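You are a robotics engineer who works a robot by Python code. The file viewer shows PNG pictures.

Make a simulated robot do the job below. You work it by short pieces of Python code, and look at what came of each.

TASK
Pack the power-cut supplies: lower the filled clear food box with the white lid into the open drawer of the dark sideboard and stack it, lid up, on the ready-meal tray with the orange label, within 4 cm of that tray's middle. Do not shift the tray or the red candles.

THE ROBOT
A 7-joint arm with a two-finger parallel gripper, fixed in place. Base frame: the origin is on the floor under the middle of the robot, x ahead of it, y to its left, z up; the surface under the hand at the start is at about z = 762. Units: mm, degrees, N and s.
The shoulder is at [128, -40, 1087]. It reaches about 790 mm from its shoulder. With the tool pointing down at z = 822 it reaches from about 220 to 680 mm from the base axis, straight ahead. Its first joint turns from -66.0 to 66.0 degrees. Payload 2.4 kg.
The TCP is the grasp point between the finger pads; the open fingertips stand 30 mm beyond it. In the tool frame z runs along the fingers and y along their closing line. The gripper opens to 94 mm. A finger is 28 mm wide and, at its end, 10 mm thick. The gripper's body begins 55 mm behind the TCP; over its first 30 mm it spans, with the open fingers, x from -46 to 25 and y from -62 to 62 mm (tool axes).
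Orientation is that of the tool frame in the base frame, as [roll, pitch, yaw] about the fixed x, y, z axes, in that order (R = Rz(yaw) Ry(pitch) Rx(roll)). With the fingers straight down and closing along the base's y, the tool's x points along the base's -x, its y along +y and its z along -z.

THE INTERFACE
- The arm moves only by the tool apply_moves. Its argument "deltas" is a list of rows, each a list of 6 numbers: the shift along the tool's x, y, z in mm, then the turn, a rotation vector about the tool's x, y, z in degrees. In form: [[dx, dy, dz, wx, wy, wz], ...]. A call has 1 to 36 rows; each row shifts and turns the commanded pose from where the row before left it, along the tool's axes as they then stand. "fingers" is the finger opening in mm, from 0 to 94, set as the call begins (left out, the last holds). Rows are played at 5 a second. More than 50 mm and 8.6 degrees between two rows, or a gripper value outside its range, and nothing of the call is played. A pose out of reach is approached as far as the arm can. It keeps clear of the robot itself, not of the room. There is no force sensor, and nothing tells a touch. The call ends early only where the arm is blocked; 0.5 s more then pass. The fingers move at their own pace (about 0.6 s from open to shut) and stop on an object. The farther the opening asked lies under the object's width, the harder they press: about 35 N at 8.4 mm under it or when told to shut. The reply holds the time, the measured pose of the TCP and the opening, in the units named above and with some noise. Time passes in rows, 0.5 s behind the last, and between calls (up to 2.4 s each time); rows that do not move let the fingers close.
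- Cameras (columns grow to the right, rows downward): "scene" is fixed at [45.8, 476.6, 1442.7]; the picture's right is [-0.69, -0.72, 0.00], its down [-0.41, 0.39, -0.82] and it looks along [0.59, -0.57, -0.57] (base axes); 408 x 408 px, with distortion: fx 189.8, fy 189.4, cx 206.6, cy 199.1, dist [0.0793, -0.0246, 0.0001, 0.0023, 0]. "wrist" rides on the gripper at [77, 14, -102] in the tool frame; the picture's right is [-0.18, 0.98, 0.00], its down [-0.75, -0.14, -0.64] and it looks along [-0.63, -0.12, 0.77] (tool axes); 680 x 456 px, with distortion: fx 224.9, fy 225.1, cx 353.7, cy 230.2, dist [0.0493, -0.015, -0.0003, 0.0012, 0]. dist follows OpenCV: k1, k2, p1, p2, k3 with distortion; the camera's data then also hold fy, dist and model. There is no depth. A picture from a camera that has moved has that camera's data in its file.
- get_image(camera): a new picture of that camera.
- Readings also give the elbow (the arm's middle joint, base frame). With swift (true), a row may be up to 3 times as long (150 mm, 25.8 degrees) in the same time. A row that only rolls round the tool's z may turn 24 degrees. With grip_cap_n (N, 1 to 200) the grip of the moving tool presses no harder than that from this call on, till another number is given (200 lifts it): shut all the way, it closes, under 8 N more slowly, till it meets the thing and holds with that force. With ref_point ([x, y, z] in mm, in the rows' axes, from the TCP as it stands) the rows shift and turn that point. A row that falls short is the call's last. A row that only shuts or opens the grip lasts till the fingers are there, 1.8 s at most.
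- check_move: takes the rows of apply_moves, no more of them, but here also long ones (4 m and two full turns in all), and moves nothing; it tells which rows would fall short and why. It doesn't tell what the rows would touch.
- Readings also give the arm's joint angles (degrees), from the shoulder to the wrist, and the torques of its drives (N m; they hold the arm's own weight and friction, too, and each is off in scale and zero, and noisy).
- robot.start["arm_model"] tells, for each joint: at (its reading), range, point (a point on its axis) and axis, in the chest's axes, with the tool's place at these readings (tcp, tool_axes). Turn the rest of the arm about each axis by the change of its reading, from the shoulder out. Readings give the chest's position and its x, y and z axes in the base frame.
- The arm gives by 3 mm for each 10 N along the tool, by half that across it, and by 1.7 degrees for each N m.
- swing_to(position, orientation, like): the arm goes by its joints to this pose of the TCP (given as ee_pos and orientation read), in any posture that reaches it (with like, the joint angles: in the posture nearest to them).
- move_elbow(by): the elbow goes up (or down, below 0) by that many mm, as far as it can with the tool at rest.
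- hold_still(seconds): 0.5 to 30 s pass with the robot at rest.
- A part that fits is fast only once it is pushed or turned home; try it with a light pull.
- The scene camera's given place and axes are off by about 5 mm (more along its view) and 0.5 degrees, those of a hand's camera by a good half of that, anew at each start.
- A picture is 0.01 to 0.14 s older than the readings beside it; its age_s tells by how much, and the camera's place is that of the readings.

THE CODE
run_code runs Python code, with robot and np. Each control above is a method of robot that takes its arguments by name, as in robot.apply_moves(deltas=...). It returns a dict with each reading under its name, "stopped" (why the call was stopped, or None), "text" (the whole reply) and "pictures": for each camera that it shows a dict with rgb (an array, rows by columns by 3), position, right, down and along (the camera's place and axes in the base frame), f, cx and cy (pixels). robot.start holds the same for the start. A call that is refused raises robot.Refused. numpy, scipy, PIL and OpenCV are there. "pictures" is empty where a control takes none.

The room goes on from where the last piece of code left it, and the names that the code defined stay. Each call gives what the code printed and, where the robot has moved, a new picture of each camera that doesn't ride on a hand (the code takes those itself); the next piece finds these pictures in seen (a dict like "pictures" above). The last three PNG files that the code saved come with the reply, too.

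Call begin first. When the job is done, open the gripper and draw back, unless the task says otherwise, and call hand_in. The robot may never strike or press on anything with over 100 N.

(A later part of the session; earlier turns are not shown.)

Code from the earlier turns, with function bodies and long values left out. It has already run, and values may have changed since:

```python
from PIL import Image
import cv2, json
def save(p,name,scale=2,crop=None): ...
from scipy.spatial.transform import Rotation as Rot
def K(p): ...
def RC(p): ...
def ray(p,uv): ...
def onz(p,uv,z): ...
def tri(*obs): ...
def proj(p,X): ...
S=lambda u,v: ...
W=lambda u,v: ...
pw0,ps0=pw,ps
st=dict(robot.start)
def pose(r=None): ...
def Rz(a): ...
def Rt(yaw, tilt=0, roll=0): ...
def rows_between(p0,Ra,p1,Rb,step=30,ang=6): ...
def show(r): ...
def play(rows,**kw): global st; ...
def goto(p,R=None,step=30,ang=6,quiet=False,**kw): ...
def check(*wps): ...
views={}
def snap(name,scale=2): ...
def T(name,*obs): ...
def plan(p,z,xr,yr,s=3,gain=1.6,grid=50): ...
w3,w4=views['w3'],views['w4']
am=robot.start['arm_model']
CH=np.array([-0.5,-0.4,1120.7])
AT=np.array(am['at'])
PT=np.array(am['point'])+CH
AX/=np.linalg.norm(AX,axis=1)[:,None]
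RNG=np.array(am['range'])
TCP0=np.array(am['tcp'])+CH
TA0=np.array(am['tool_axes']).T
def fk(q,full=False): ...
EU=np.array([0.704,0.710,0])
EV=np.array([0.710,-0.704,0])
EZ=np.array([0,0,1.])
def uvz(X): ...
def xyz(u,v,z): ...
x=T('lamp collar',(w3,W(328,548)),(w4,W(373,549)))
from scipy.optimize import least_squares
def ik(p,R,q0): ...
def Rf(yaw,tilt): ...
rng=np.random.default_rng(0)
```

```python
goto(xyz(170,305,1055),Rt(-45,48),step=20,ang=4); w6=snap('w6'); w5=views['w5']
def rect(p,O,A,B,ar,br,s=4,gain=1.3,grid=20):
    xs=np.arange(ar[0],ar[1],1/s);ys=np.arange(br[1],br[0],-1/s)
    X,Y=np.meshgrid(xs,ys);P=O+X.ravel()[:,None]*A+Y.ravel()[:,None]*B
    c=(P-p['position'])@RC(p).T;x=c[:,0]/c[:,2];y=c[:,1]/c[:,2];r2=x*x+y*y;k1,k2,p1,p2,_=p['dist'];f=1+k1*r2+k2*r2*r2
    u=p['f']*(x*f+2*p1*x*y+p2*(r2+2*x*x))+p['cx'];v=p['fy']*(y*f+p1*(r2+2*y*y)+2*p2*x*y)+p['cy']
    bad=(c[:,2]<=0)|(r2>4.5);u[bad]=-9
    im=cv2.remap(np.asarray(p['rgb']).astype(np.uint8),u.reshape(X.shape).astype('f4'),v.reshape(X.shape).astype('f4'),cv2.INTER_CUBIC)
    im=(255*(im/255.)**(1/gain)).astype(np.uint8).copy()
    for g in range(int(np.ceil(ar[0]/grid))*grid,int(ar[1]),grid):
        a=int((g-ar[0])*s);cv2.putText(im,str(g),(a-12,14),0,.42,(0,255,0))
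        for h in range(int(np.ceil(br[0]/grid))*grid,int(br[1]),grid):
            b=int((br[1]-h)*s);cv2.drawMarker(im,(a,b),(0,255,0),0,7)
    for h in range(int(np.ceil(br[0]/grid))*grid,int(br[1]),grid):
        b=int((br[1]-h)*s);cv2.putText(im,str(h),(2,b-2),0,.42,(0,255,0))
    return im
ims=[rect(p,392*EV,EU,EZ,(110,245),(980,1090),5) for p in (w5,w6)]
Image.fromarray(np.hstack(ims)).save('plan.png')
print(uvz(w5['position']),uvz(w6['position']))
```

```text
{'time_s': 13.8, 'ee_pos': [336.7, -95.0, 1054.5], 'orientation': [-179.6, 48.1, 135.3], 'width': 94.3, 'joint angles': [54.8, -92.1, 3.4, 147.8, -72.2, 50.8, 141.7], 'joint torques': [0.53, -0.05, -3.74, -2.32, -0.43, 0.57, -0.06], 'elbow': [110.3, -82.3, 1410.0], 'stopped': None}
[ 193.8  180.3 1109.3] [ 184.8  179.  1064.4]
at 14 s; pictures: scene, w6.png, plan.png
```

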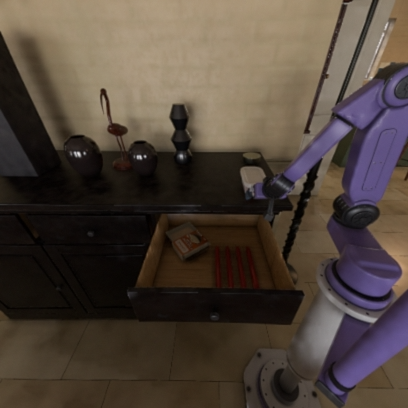

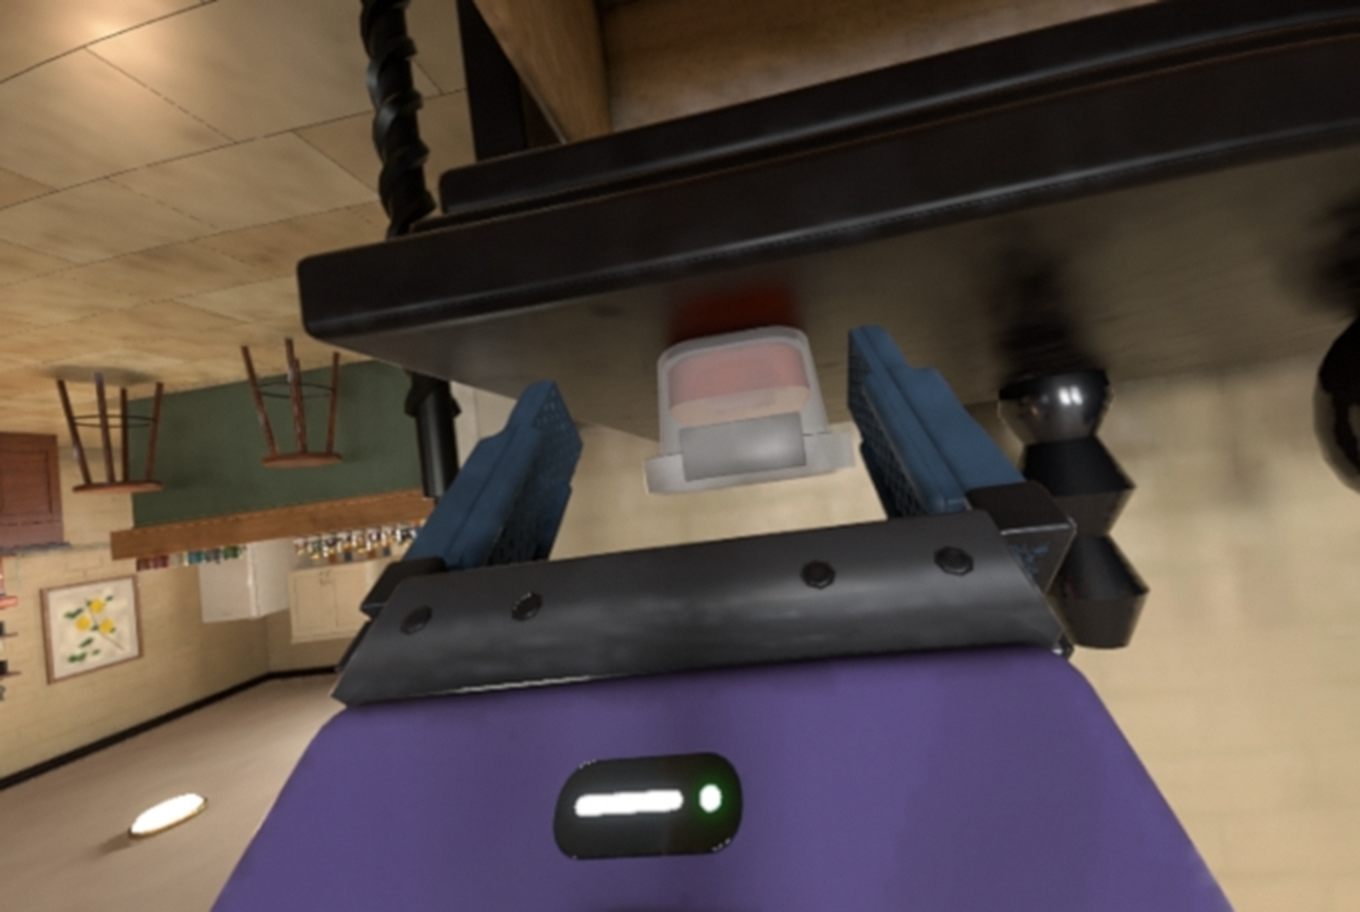

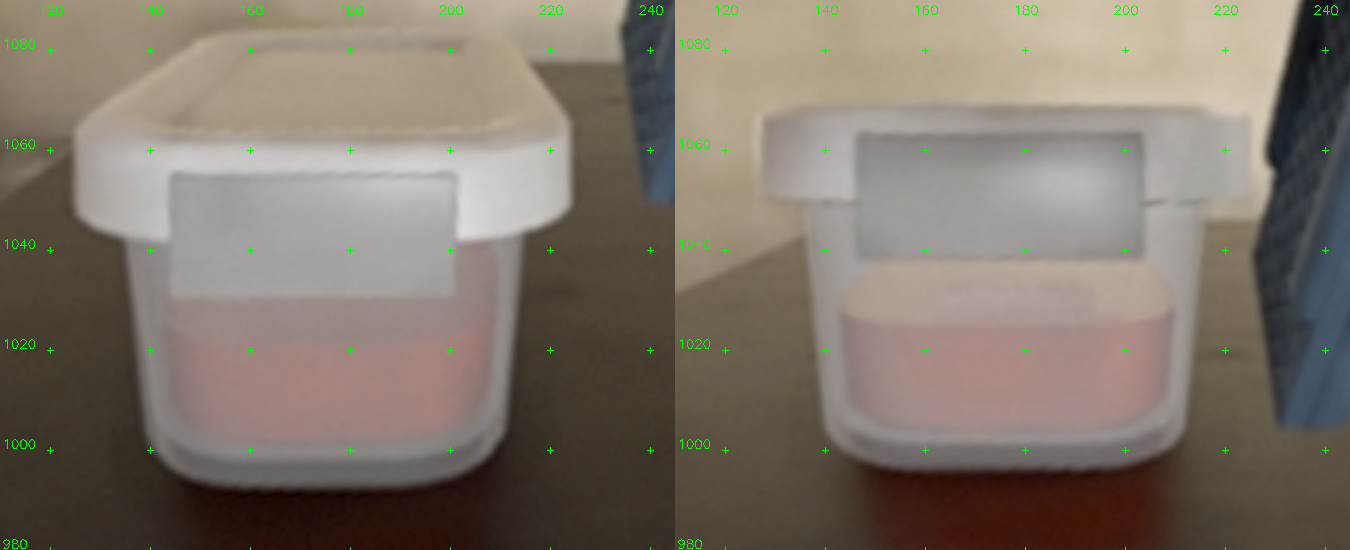

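```python
goto(xyz(200,315,1170),Rt(-45,48),step=25,ang=4)
rows=[[0,0,0,0,0,-15]]*12
print(robot.check_move(deltas=rows)['text'])
r=play(rows);show(r); w7=snap('w7')
for P,R in [(xyz(176,330,1100),Rf(-45,60)),(xyz(176,310,1060),Rf(-45,69)),(xyz(176,320,1026),Rf(-45,69))]:
    print(check((P,R)),ik(P,R,np.array(st['joint angles'])))
print(check((xyz(176,330,1100),Rf(-45,60)),(xyz(176,320,1026),Rf(-45,69)),(xyz(176,395,1026),Rf(-45,69))))
```

```text
{'time_s': 15.2, 'ee_pos': [363.1, -79.1, 1170.2], 'orientation': [179.8, 47.7, 135.0], 'width': 94.3, 'joint angles': [52.1, -88.2, -11.1, 129.9, -53.9, 64.8, 107.2], 'joint torques': [0.58, 0.44, -3.3, -3.34, -0.79, 0.14, 0.06], 'elbow': [56.2, -124.2, 1410.6], 'stopped': None}
every row is in reach
{'time_s': 18.2, 'ee_pos': [363.6, -78.9, 1169.0], 'orientation': [-179.9, -47.7, -45.0], 'width': 94.3, 'joint angles': [52.2, -88.3, -10.5, 129.8, -54.1, 64.5, -72.5], 'joint torques': [-0.03, 0.55, -2.99, -3.79, -0.65, 0.38, 0.0], 'elbow': [58.8, -120.8, 1411.8], 'stopped': None}
every row is in reach (array([ 54.8, -92.5,   1.7, 145.6, -78.3,  61.3, -37.6]), np.float64(0.00014030512588803415))
every row is in reach (array([  60.1, -106.5,   19.8,  146.5,  -83.5,   69.9,  -14.6]), np.float64(0.00021196856627269406))
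every row is in reach (array([  63.5, -106.6,   29.4,  144.6,  -89.6,   68.9,   -6.5]), np.float64(0.00023843966836305317))
every row is in reach
at 18 s; pictures: scene, w7.png
```

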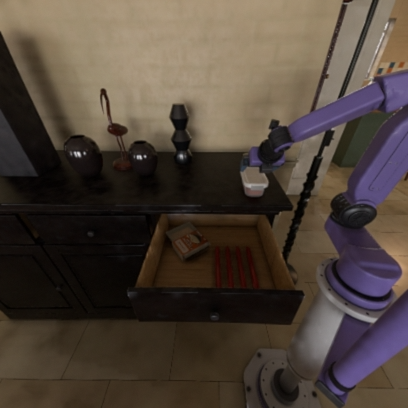

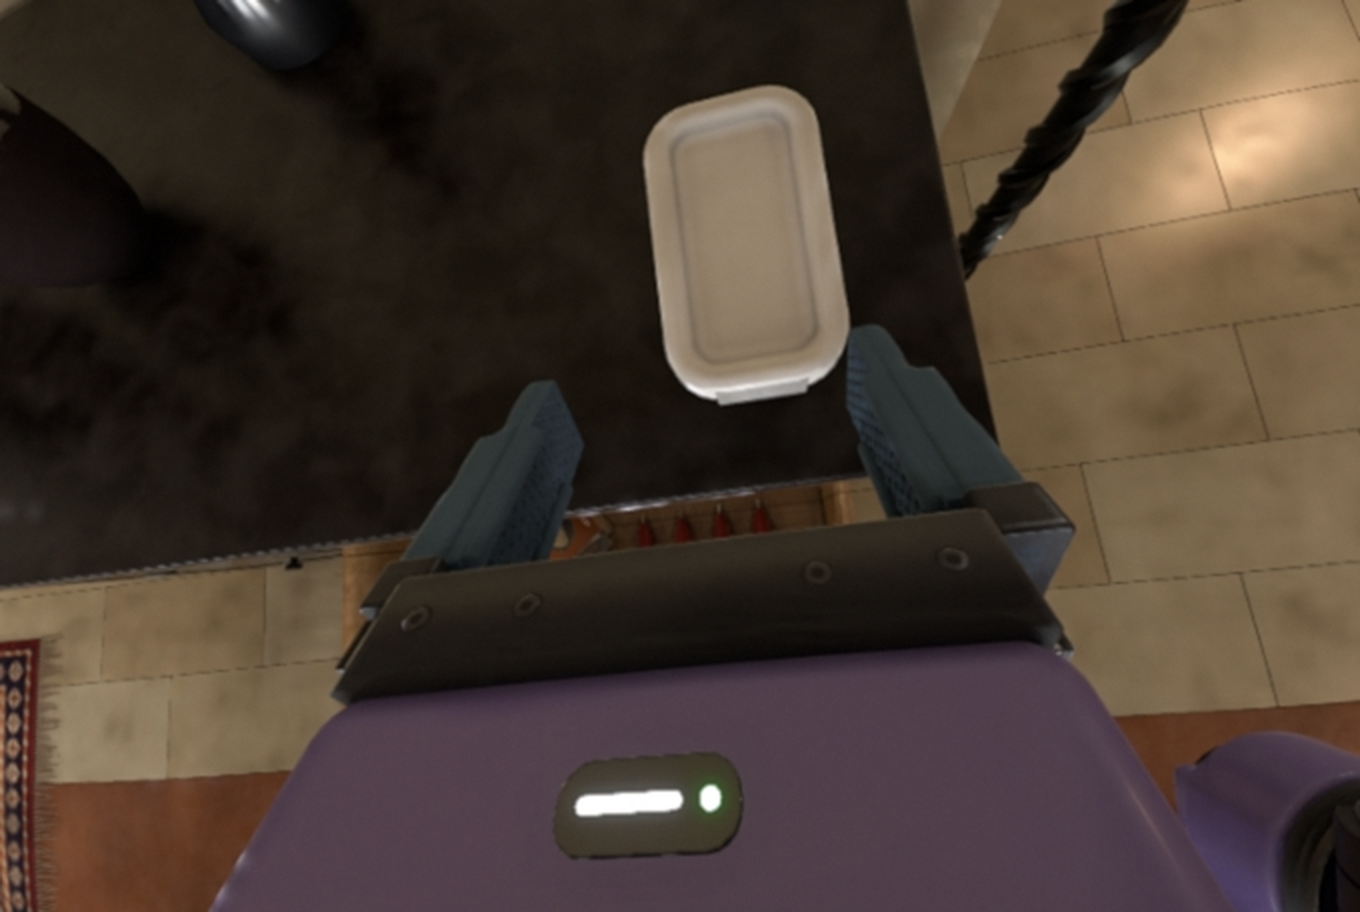

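```python
goto(xyz(176,330,1110),Rf(-45,62),step=20,ang=4); w8=snap('w8')
goto(xyz(176,315,1050),Rf(-45,69),step=15,ang=3); w9=snap('w9')
save(robot.get_image(camera='scene')['pictures']['scene'],'s.png',6,(210,110,380,270))
```

```text
{'time_s': 19.5, 'ee_pos': [357.4, -108.2, 1110.6], 'orientation': [-179.2, -61.9, -45.4], 'width': 94.3, 'joint angles': [51.3, -90.2, -1.3, 147.4, -78.4, 63.5, -37.9], 'joint torques': [-0.03, 0.08, -3.53, -2.38, -0.67, 0.88, 0.05], 'elbow': [98.6, -89.8, 1411.4], 'stopped': None}
{'time_s': 20.9, 'ee_pos': [349.0, -96.4, 1050.9], 'orientation': [-179.4, -69.3, -45.6], 'width': 94.3, 'joint angles': [57.6, -102.9, 21.8, 147.8, -85.7, 69.7, -10.9], 'joint torques': [-0.14, 0.32, -5.09, -0.85, -0.23, 0.97, -0.07], 'elbow': [166.1, -18.7, 1382.7], 'stopped': None}
at 21 s; pictures: scene, w8.png, w9.png, s.png
```

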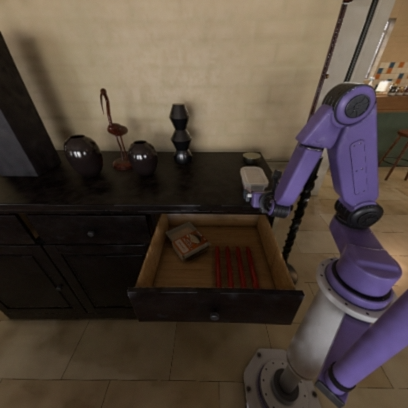

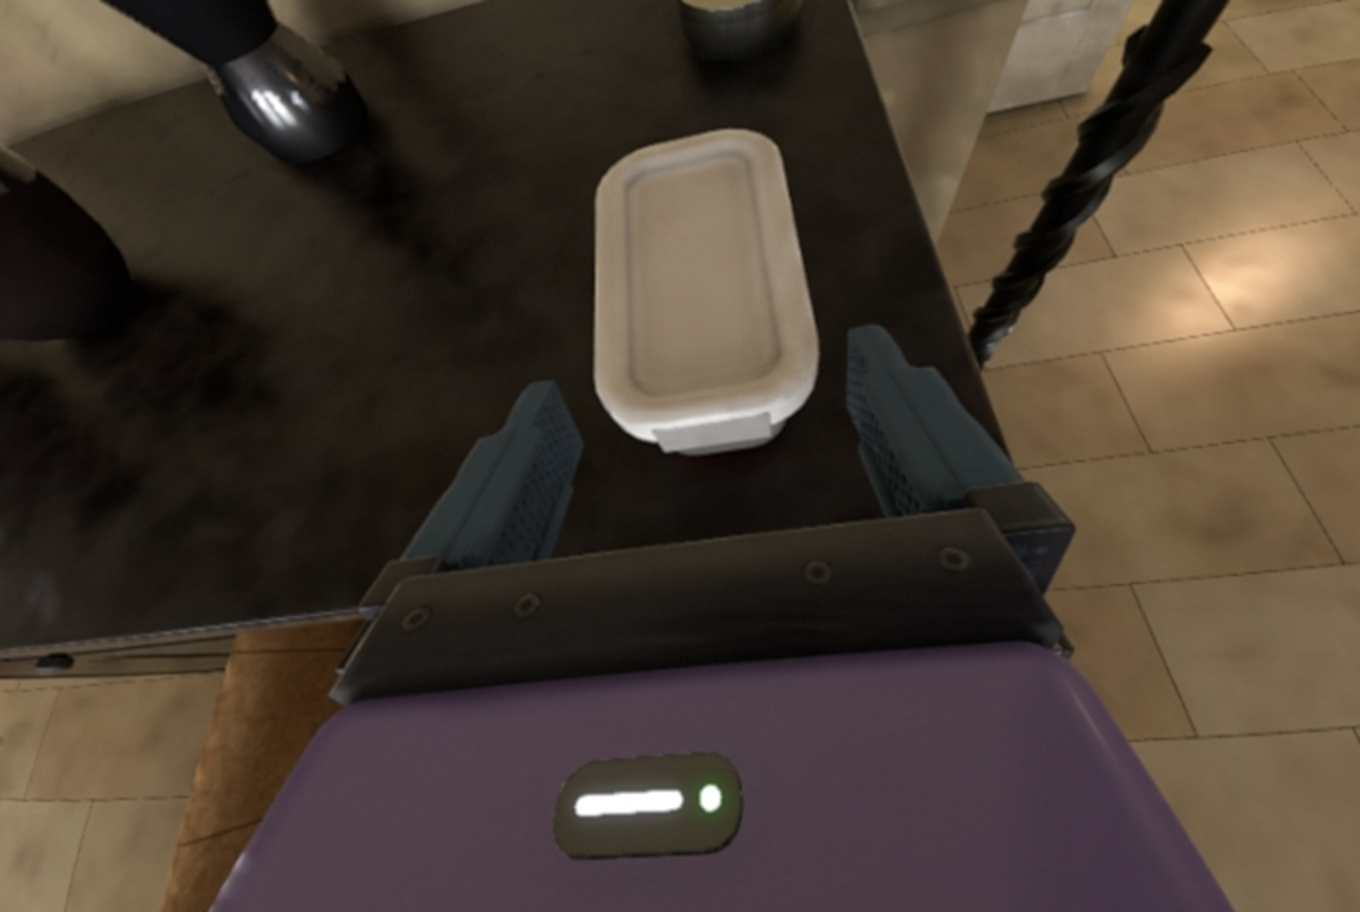

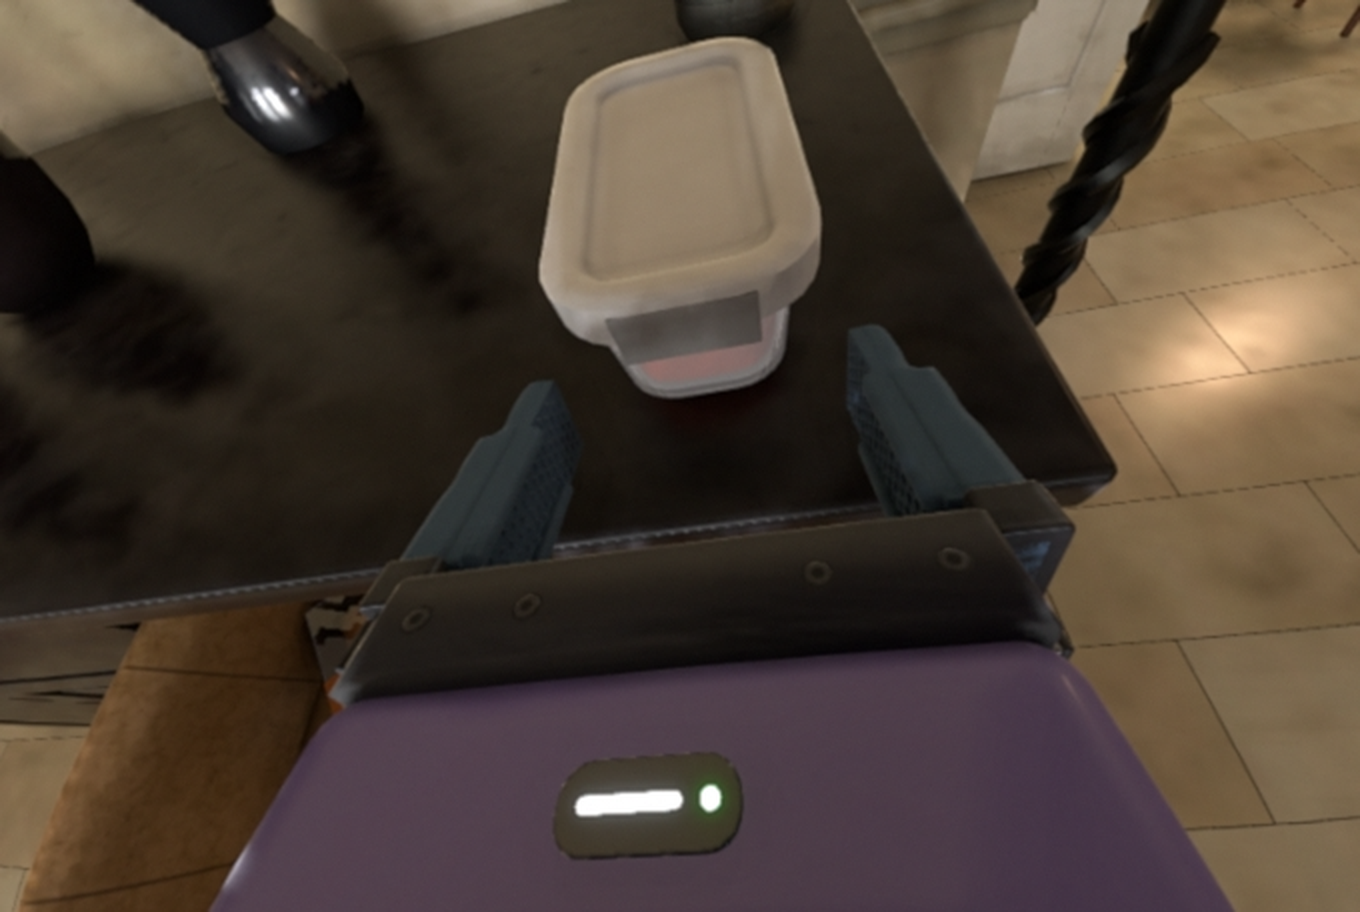

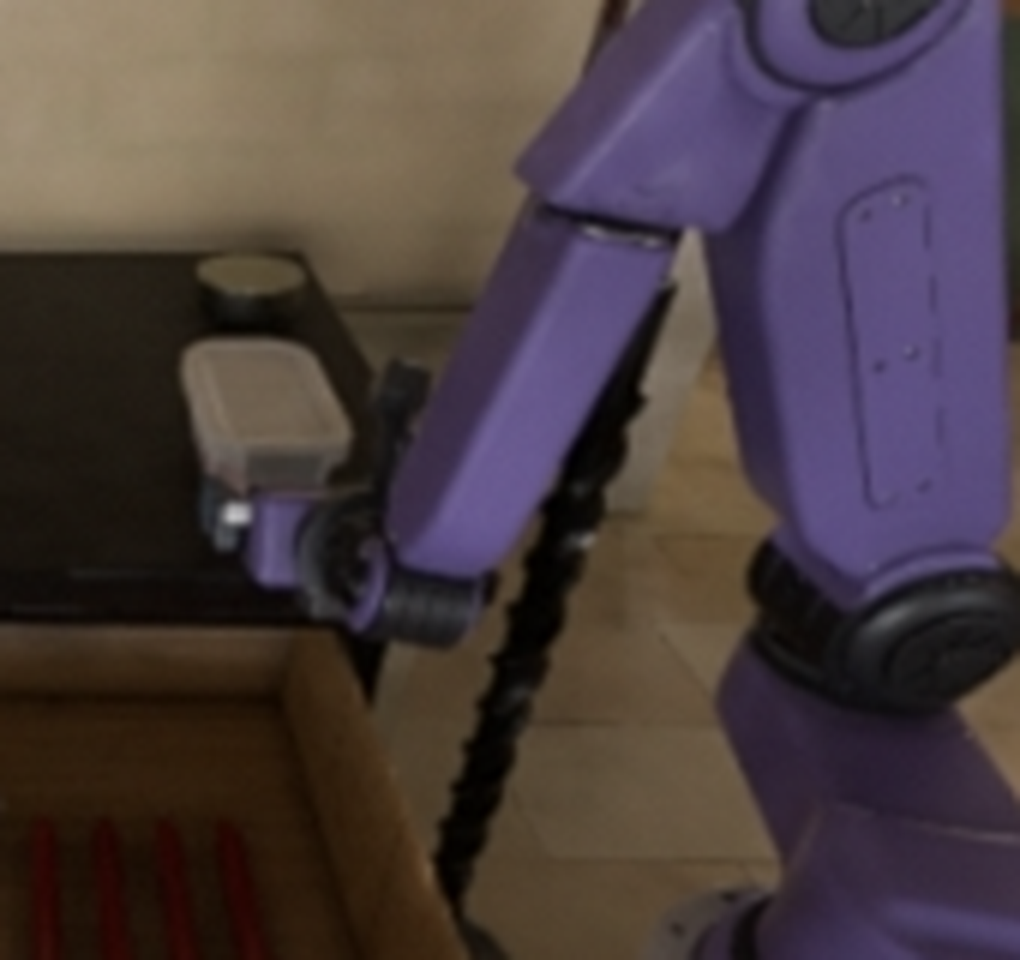

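```python
obs={
'Tlo':dict(w4=(637,245),w3=(577,43),w0=(379,252),w2=(215,640),w5=(649,375),w6=(686,479),w7=(809,379),w8=(770,412),w9=(758,290)),
'Thi':dict(w4=(761,231),w3=(714,26),w0=(466,297),w2=(293,632),w5=(766,356),w6=(805,461),w7=(716,392),w8=(652,430),w9=(605,319)),
'Llo':dict(w4=(637,209),w0=(396,239),w2=(230,603),w5=(643,324),w6=(680,428),w7=(806,392),w8=(771,436),w9=(762,341)),
'Lhi':dict(w4=(756,196),w0=(477,285),w2=(304,596),w5=(759,305),w6=(799,412),w7=(720,406),w8=(663,452),w9=(626,366)),
'corner':dict(w1=(191,461),w2=(24,530),w4=(319,47),w5=(264,203),w6=(305,331),w9=(1116,470)),
'cornerlow':dict(w1=(208,438),w2=(44,496),w4=(336,19),w5=(258,133),w6=(299,260)),
'c1':dict(w1=(613,232),w2=(544,197),w0=(722,238)),
'c3':dict(w1=(847,261),w2=(850,230),w0=(820,383)),
'c4':dict(w1=(749,346),w2=(727,331)),
'nr1':dict(w1=(730,265),w2=(700,237),w0=(765,326)),
'wick1':dict(w1=(597,250),w2=(531,217),w0=(690,236),w7=(645,514)),
'wick4':dict(w1=(470,274),w2=(371,250),w0=(579,158),w7=(757,500)),
'mould':dict(w2=(180,453),w5=(406,63),w6=(441,172)),
}
names=list(obs);vn=['w%d'%i for i in range(10)]
def corr(p,c,d=np.zeros(6)):
    q=dict(p);R=RC(p).T;q['position']=p['position']+R@c[:3]+d[:3];R2=Rot.from_rotvec(np.radians(d[3:])).as_matrix()@R@Rot.from_rotvec(np.radians(c[3:6])).as_matrix()
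    q['right'],q['down'],q['along']=R2.T;return q
X0=np.array([tri(*[(views[k],W(*v)) for k,v in obs[n].items()])[0] for n in names])
def res(x):
    c=x[:6];D=x[6:66].reshape(10,6);X=x[66:].reshape(-1,3);cv={k:corr(views[k],c,D[i]) for i,k in enumerate(vn)};r=[c[:3]/2.5,c[3:]/0.35,(D[:,:3]/0.5).ravel(),(D[:,3:]/0.15).ravel()]
    for i,n in enumerate(names):
        for k,v in obs[n].items(): r.append((proj(cv[k],X[i])[0]-W(*v))/0.7)
    return np.concatenate(r)
s=least_squares(res,np.r_[np.zeros(66),X0.ravel()],loss='soft_l1')
CAL=s.x[:6];np.set_printoptions(precision=2);print(CAL,np.sqrt(np.mean(s.fun[66:]**2)))
cov=np.linalg.inv(s.jac.T@s.jac);sd=np.sqrt(np.diag(cov));print(sd[:6]);np.set_printoptions(precision=1)
LM={n:s.x[66+3*i:69+3*i] for i,n in enumerate(names)}
for i,n in enumerate(names): print(n,uvz(X0[i]),uvz(LM[n]),LM[n],sd[66+3*i:69+3*i])
cv={k:corr(views[k],CAL,s.x[6+6*i:12+6*i]) for i,k in enumerate(vn)}
p,R=pose()
for y in(-47.15,47.15):
    for x in(14,-14): print(x,y,(proj(views['w9'],p+R@[x,y,30])[0]+.5)*2,(proj(corr(views['w9'],CAL),p+R@[x,y,30])[0]+.5)*2)
a=np.hstack([rect(cv[k],392*EV,EU,EZ,(110,245),(980,1090),5) for k in('w5','w6')])
b=np.hstack([rect(cv[k],1067*EZ,-EU,EV,(-245,-110),(350,550),5*2/3,gain=1) for k in('w3','w7','w8')])
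Image.fromarray(np.vstack([a,b[:,:a.shape[1]]])).save('plan.png')
```

```text
[ 1.33 -0.04 -2.86  0.02  0.27 -0.01] 0.5685919678461299
[0.55 0.9  1.48 0.15 0.13 0.16]
Tlo [ 153.7  361.1 1062.7] [ 153.7  360.9 1062.7] [ 364.6 -145.  1062.7] [0.7 0.7 0.9]
Thi [ 202.6  361.7 1062.5] [ 203.3  361.5 1062.4] [ 399.9 -110.2 1062.4] [0.7 0.7 0.9]
Llo [ 154.2  359.3 1042.2] [ 154.   359.6 1041.6] [ 363.8 -143.9 1041.6] [0.8 0.8 0.9]
Lhi [ 202.8  359.5 1043. ] [ 203.3  359.6 1042.3] [ 398.5 -108.8 1042.3] [0.7 0.8 0.9]
corner [ 41.5 313.  997.2] [ 41.2 312.7 996.8] [ 251.1 -190.9  996.8] [1.1 1.3 1. ]
cornerlow [ 40.7 311.9 974.3] [ 43.  311.  974.5] [ 251.1 -188.5  974.5] [1.1 1.4 1.1]
c1 [360.1 290.4 798.2] [362.7 288.7 799.1] [460.5  54.3 799.1] [1.2 2.  3.7]
c3 [576.5 362.3 802. ] [579.7 359.5 803. ] [663.6 158.6 803. ] [3.8 1.8 5.4]
c4 [469.  434.  807.3] [472.6 434.8 806. ] [641.6  29.5 806. ] [ 7.5  7.8 12.5]
nr1 [462.4 341.  802.4] [465.3 338.8 803.3] [568.2  91.9 803.3] [2.1 2.1 4.4]
wick1 [332.6 314.8 772.4] [332.9 316.  766.3] [458.8  13.9 766.3] [1.2 1.9 3.8]
wick4 [197.  313.9 775.8] [195.4 314.7 770.4] [361.1 -82.9 770.4] [1.2 1.8 2.7]
mould [ 75.7 340.6 931.7] [ 77.5 340.3 931.2] [ 296.3 -184.6  931.2] [1.  1.8 1.4]
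14 -47.15 [556.6 377.8] [553.1 379.4]
-14 -47.15 [587.4 444.7] [583.6 445.2]
14 47.15 [852.5 325.8] [842.7 329.2]
-14 47.15 [850.7 403.9] [841.8 405.3]
at 21 s; pictures: plan.png
```

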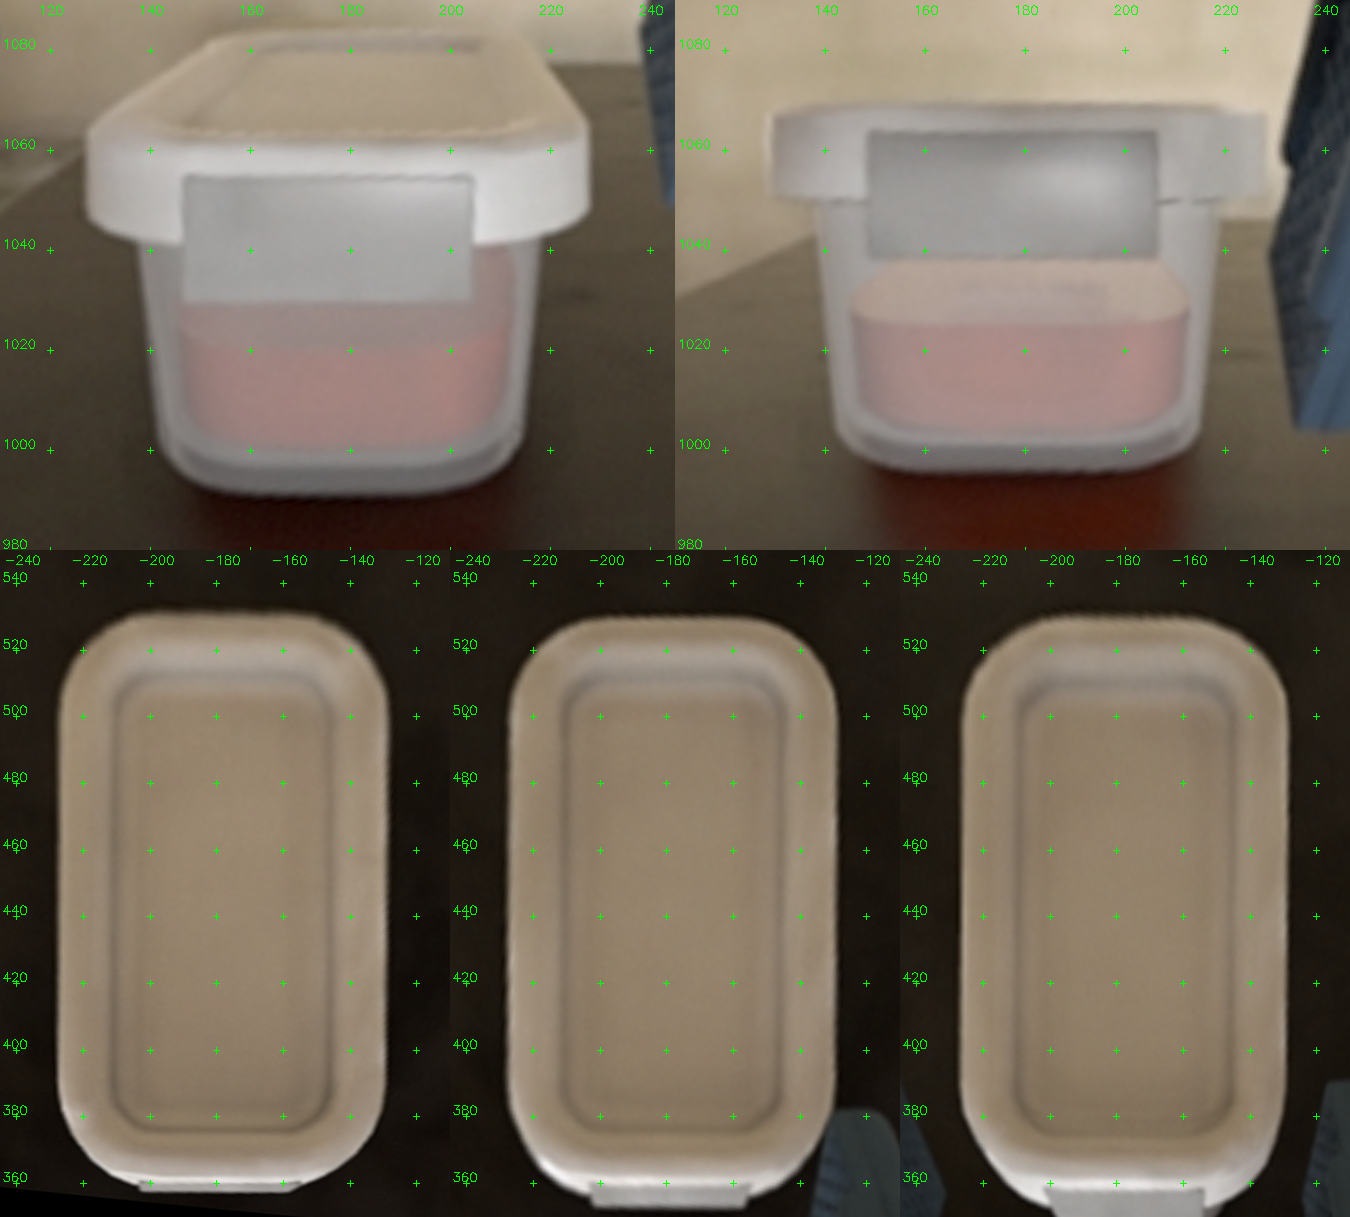

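```python
RG=Rf(-44.8,69.5)
goto(xyz(178.3,325,1038),RG,step=6,ang=2);print(uvz(pose()[0]))
goto(xyz(178.3,360,1031),RG,step=6,ang=2);print(uvz(pose()[0]))
snap('w10')
```

```text
{'time_s': 21.7, 'ee_pos': [355.6, -103.3, 1037.7], 'orientation': [179.1, -69.3, -44.3], 'width': 94.3, 'joint angles': [58.4, -101.0, 25.6, 146.9, -89.3, 69.2, -8.3], 'joint torques': [0.36, 0.1, -5.31, -0.63, -0.19, 1.01, -0.01], 'elbow': [178.2, -12.6, 1370.0], 'stopped': None}
[ 177.   325.2 1037.7]
{'time_s': 23.4, 'ee_pos': [381.1, -128.0, 1029.8], 'orientation': [-179.8, -69.5, -44.9], 'width': 94.3, 'joint angles': [56.3, -89.5, 27.9, 146.9, -100.1, 68.5, -5.3], 'joint torques': [0.76, -0.11, -5.0, -0.97, -0.14, 1.08, 0.02], 'elbow': [207.7, -25.7, 1367.7], 'stopped': None}
[ 177.4  360.7 1029.8]
at 23 s; pictures: scene, w10.png
```

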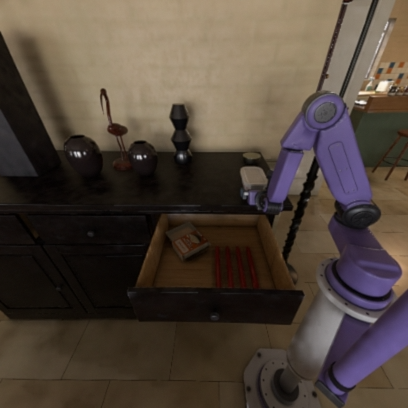

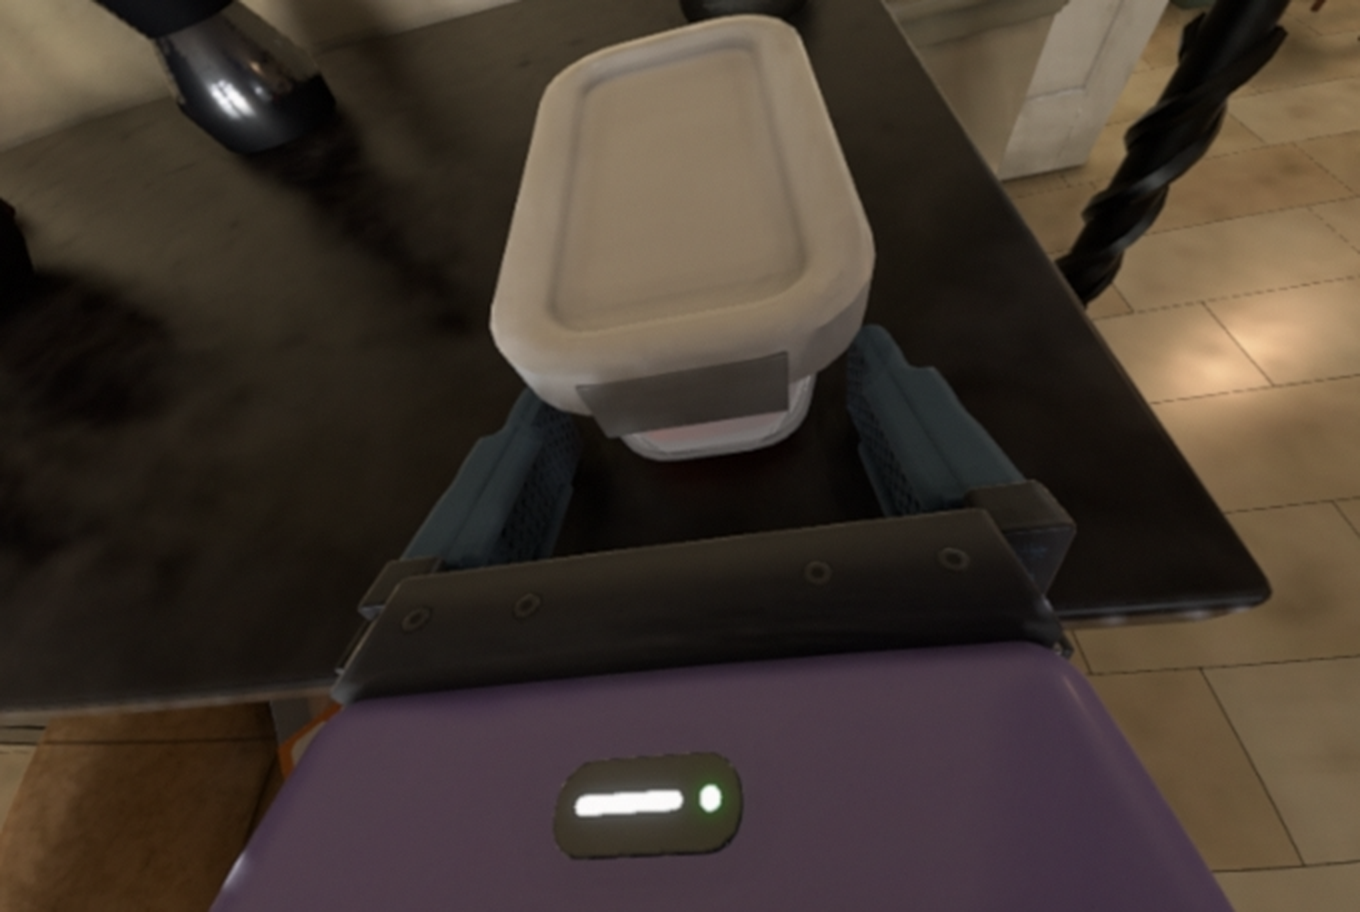

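```python
goto(xyz(178.3,391,1026),RG,step=5,ang=2);print(uvz(pose()[0]))
w11=corr(snap('w11'),CAL)
for n in('Tlo','Thi','Llo','Lhi'): print(n,(proj(w11,LM[n])[0]+.5)*2)
save(robot.get_image(camera='scene')['pictures']['scene'],'s.png',8,(215,140,325,240))
```

```text
{'time_s': 25.1, 'ee_pos': [404.3, -146.8, 1025.6], 'orientation': [179.9, -69.5, -44.7], 'width': 94.3, 'joint angles': [55.7, -81.2, 29.1, 145.1, -107.6, 67.6, -5.9], 'joint torques': [0.64, -0.29, -5.8, -0.83, -0.02, 1.15, 0.01], 'elbow': [224.5, -42.2, 1360.9], 'stopped': None}
[ 180.4  390.4 1025.6]
Tlo [812.4 466.6]
Thi [559.5 499.8]
Llo [809.7 516.4]
Lhi [597.2 542.5]
at 25 s; pictures: scene, w11.png, s.png
```

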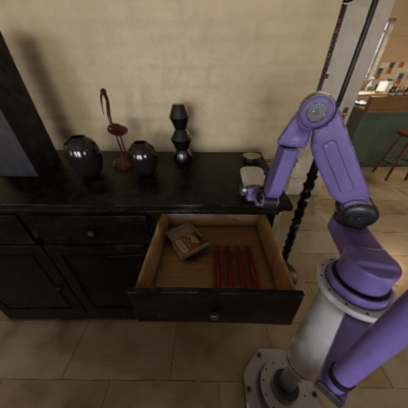

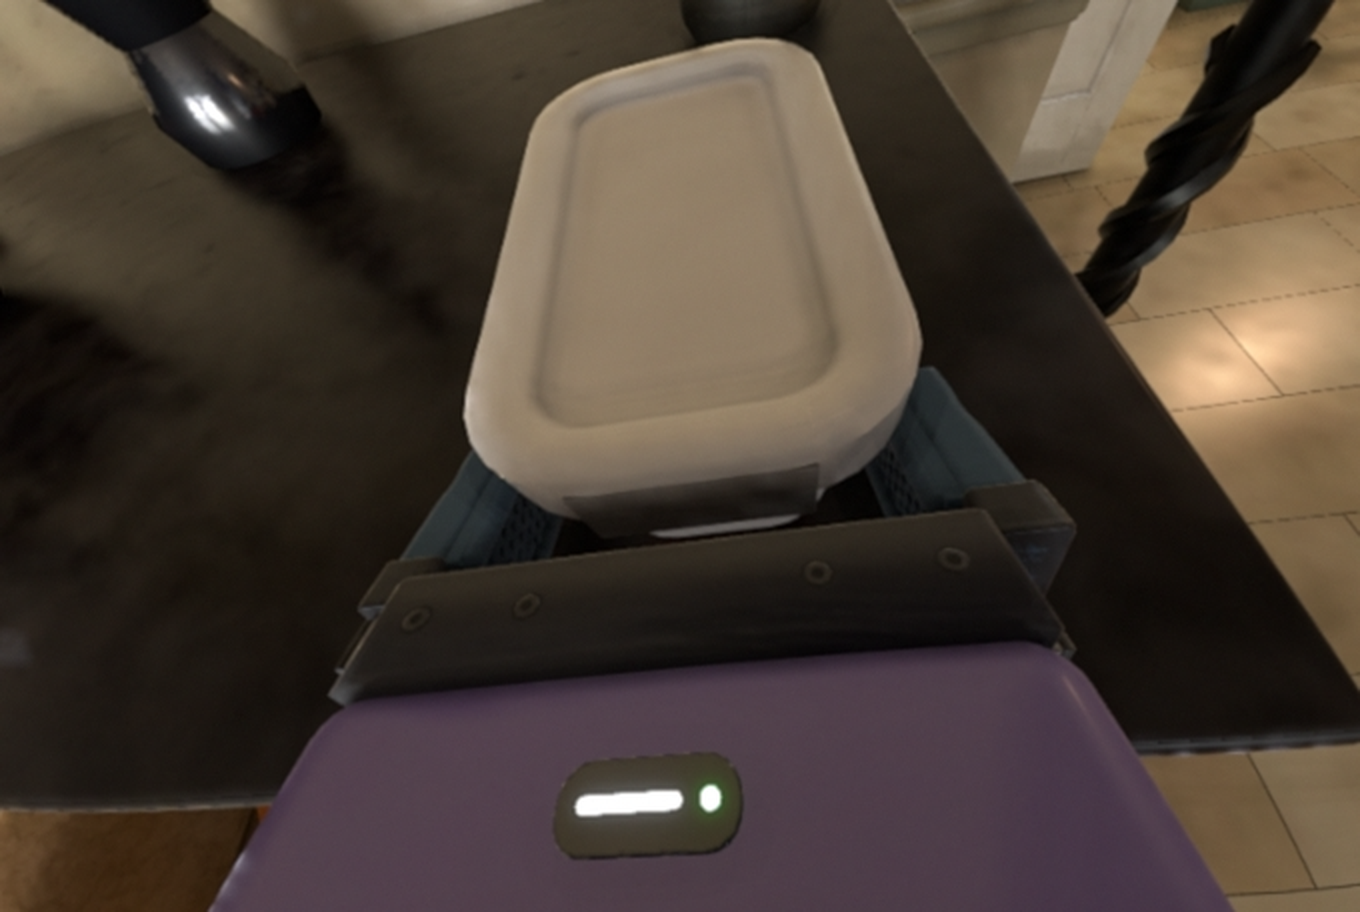

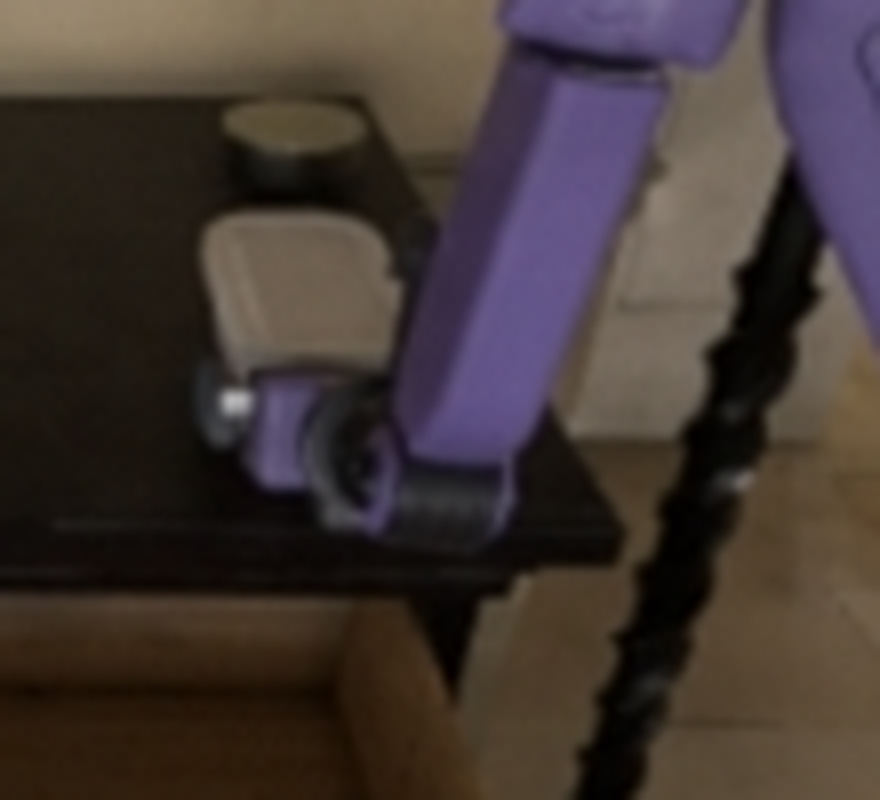

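```python
r=play([[0,1.2,0,0,0,0],[0]*6,[0]*6],fingers=84);show(r);print(uvz(pose()[0]))
r=play([[0]*6]*6,fingers=0);show(r);print(uvz(pose()[0]))
w12=snap('w12'); Pg,Rg=pose()
```

```text
{'time_s': 25.7, 'ee_pos': [402.0, -147.4, 1027.2], 'orientation': [-180.0, -69.5, -44.7], 'width': 84.0, 'joint angles': [55.9, -81.5, 29.0, 145.4, -107.6, 67.7, -5.6], 'joint torques': [0.36, 0.26, -5.58, -0.79, -0.11, 1.07, -0.03], 'elbow': [223.5, -41.1, 1361.4], 'stopped': None}
[ 178.4  389.2 1027.2]
{'time_s': 27.3, 'ee_pos': [402.0, -147.4, 1027.2], 'orientation': [-180.0, -69.5, -44.7], 'width': 82.9, 'joint angles': [55.9, -81.5, 29.0, 145.4, -107.6, 67.7, -5.6], 'joint torques': [0.25, 0.15, -5.56, -0.81, -0.1, 1.04, -0.02], 'elbow': [223.5, -41.1, 1361.4], 'stopped': None}
[ 178.4  389.2 1027.2]
at 27 s; pictures: scene, w12.png
```

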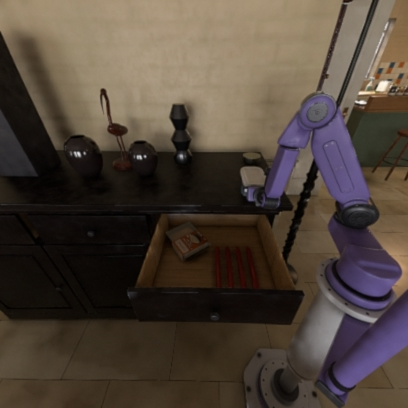

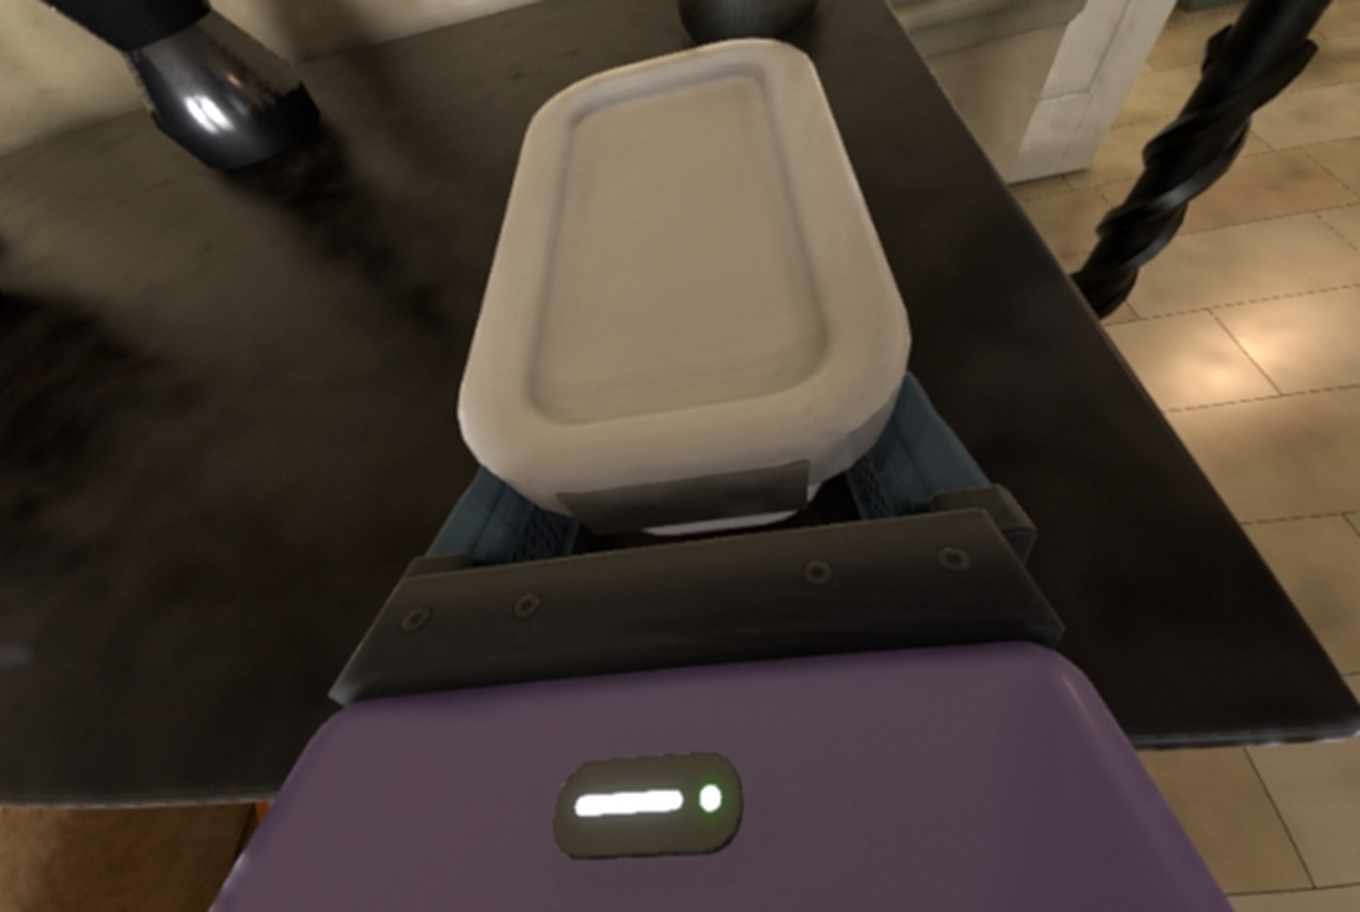

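```python
goto(Pg+[0,0,12],RG,step=3,ang=2);print(uvz(pose()[0]))
r=robot.hold_still(seconds=1.5);st=r;show(r)
w13=snap('w13')
save(robot.get_image(camera='scene')['pictures']['scene'],'s.png',8,(215,140,325,240))
```

```text
{'time_s': 28.4, 'ee_pos': [401.5, -147.5, 1039.2], 'orientation': [-179.9, -69.2, -44.8], 'width': 82.9, 'joint angles': [55.3, -80.9, 25.5, 146.0, -106.4, 66.6, -8.7], 'joint torques': [0.11, -0.14, -5.9, -1.3, -0.18, 1.75, 0.02], 'elbow': [211.4, -46.2, 1372.0], 'stopped': None}
[ 177.9  388.9 1039.2]
{'time_s': 29.9, 'ee_pos': [401.4, -147.5, 1039.2], 'orientation': [-179.9, -69.3, -44.8], 'width': 82.9, 'joint angles': [55.3, -81.0, 25.6, 146.0, -106.4, 66.7, -8.6], 'joint torques': [0.27, 0.15, -5.93, -1.42, -0.2, 1.61, -0.02], 'elbow': [213.4, -44.4, 1368.8], 'stopped': None}
at 30 s; pictures: scene, w13.png, s.png
```

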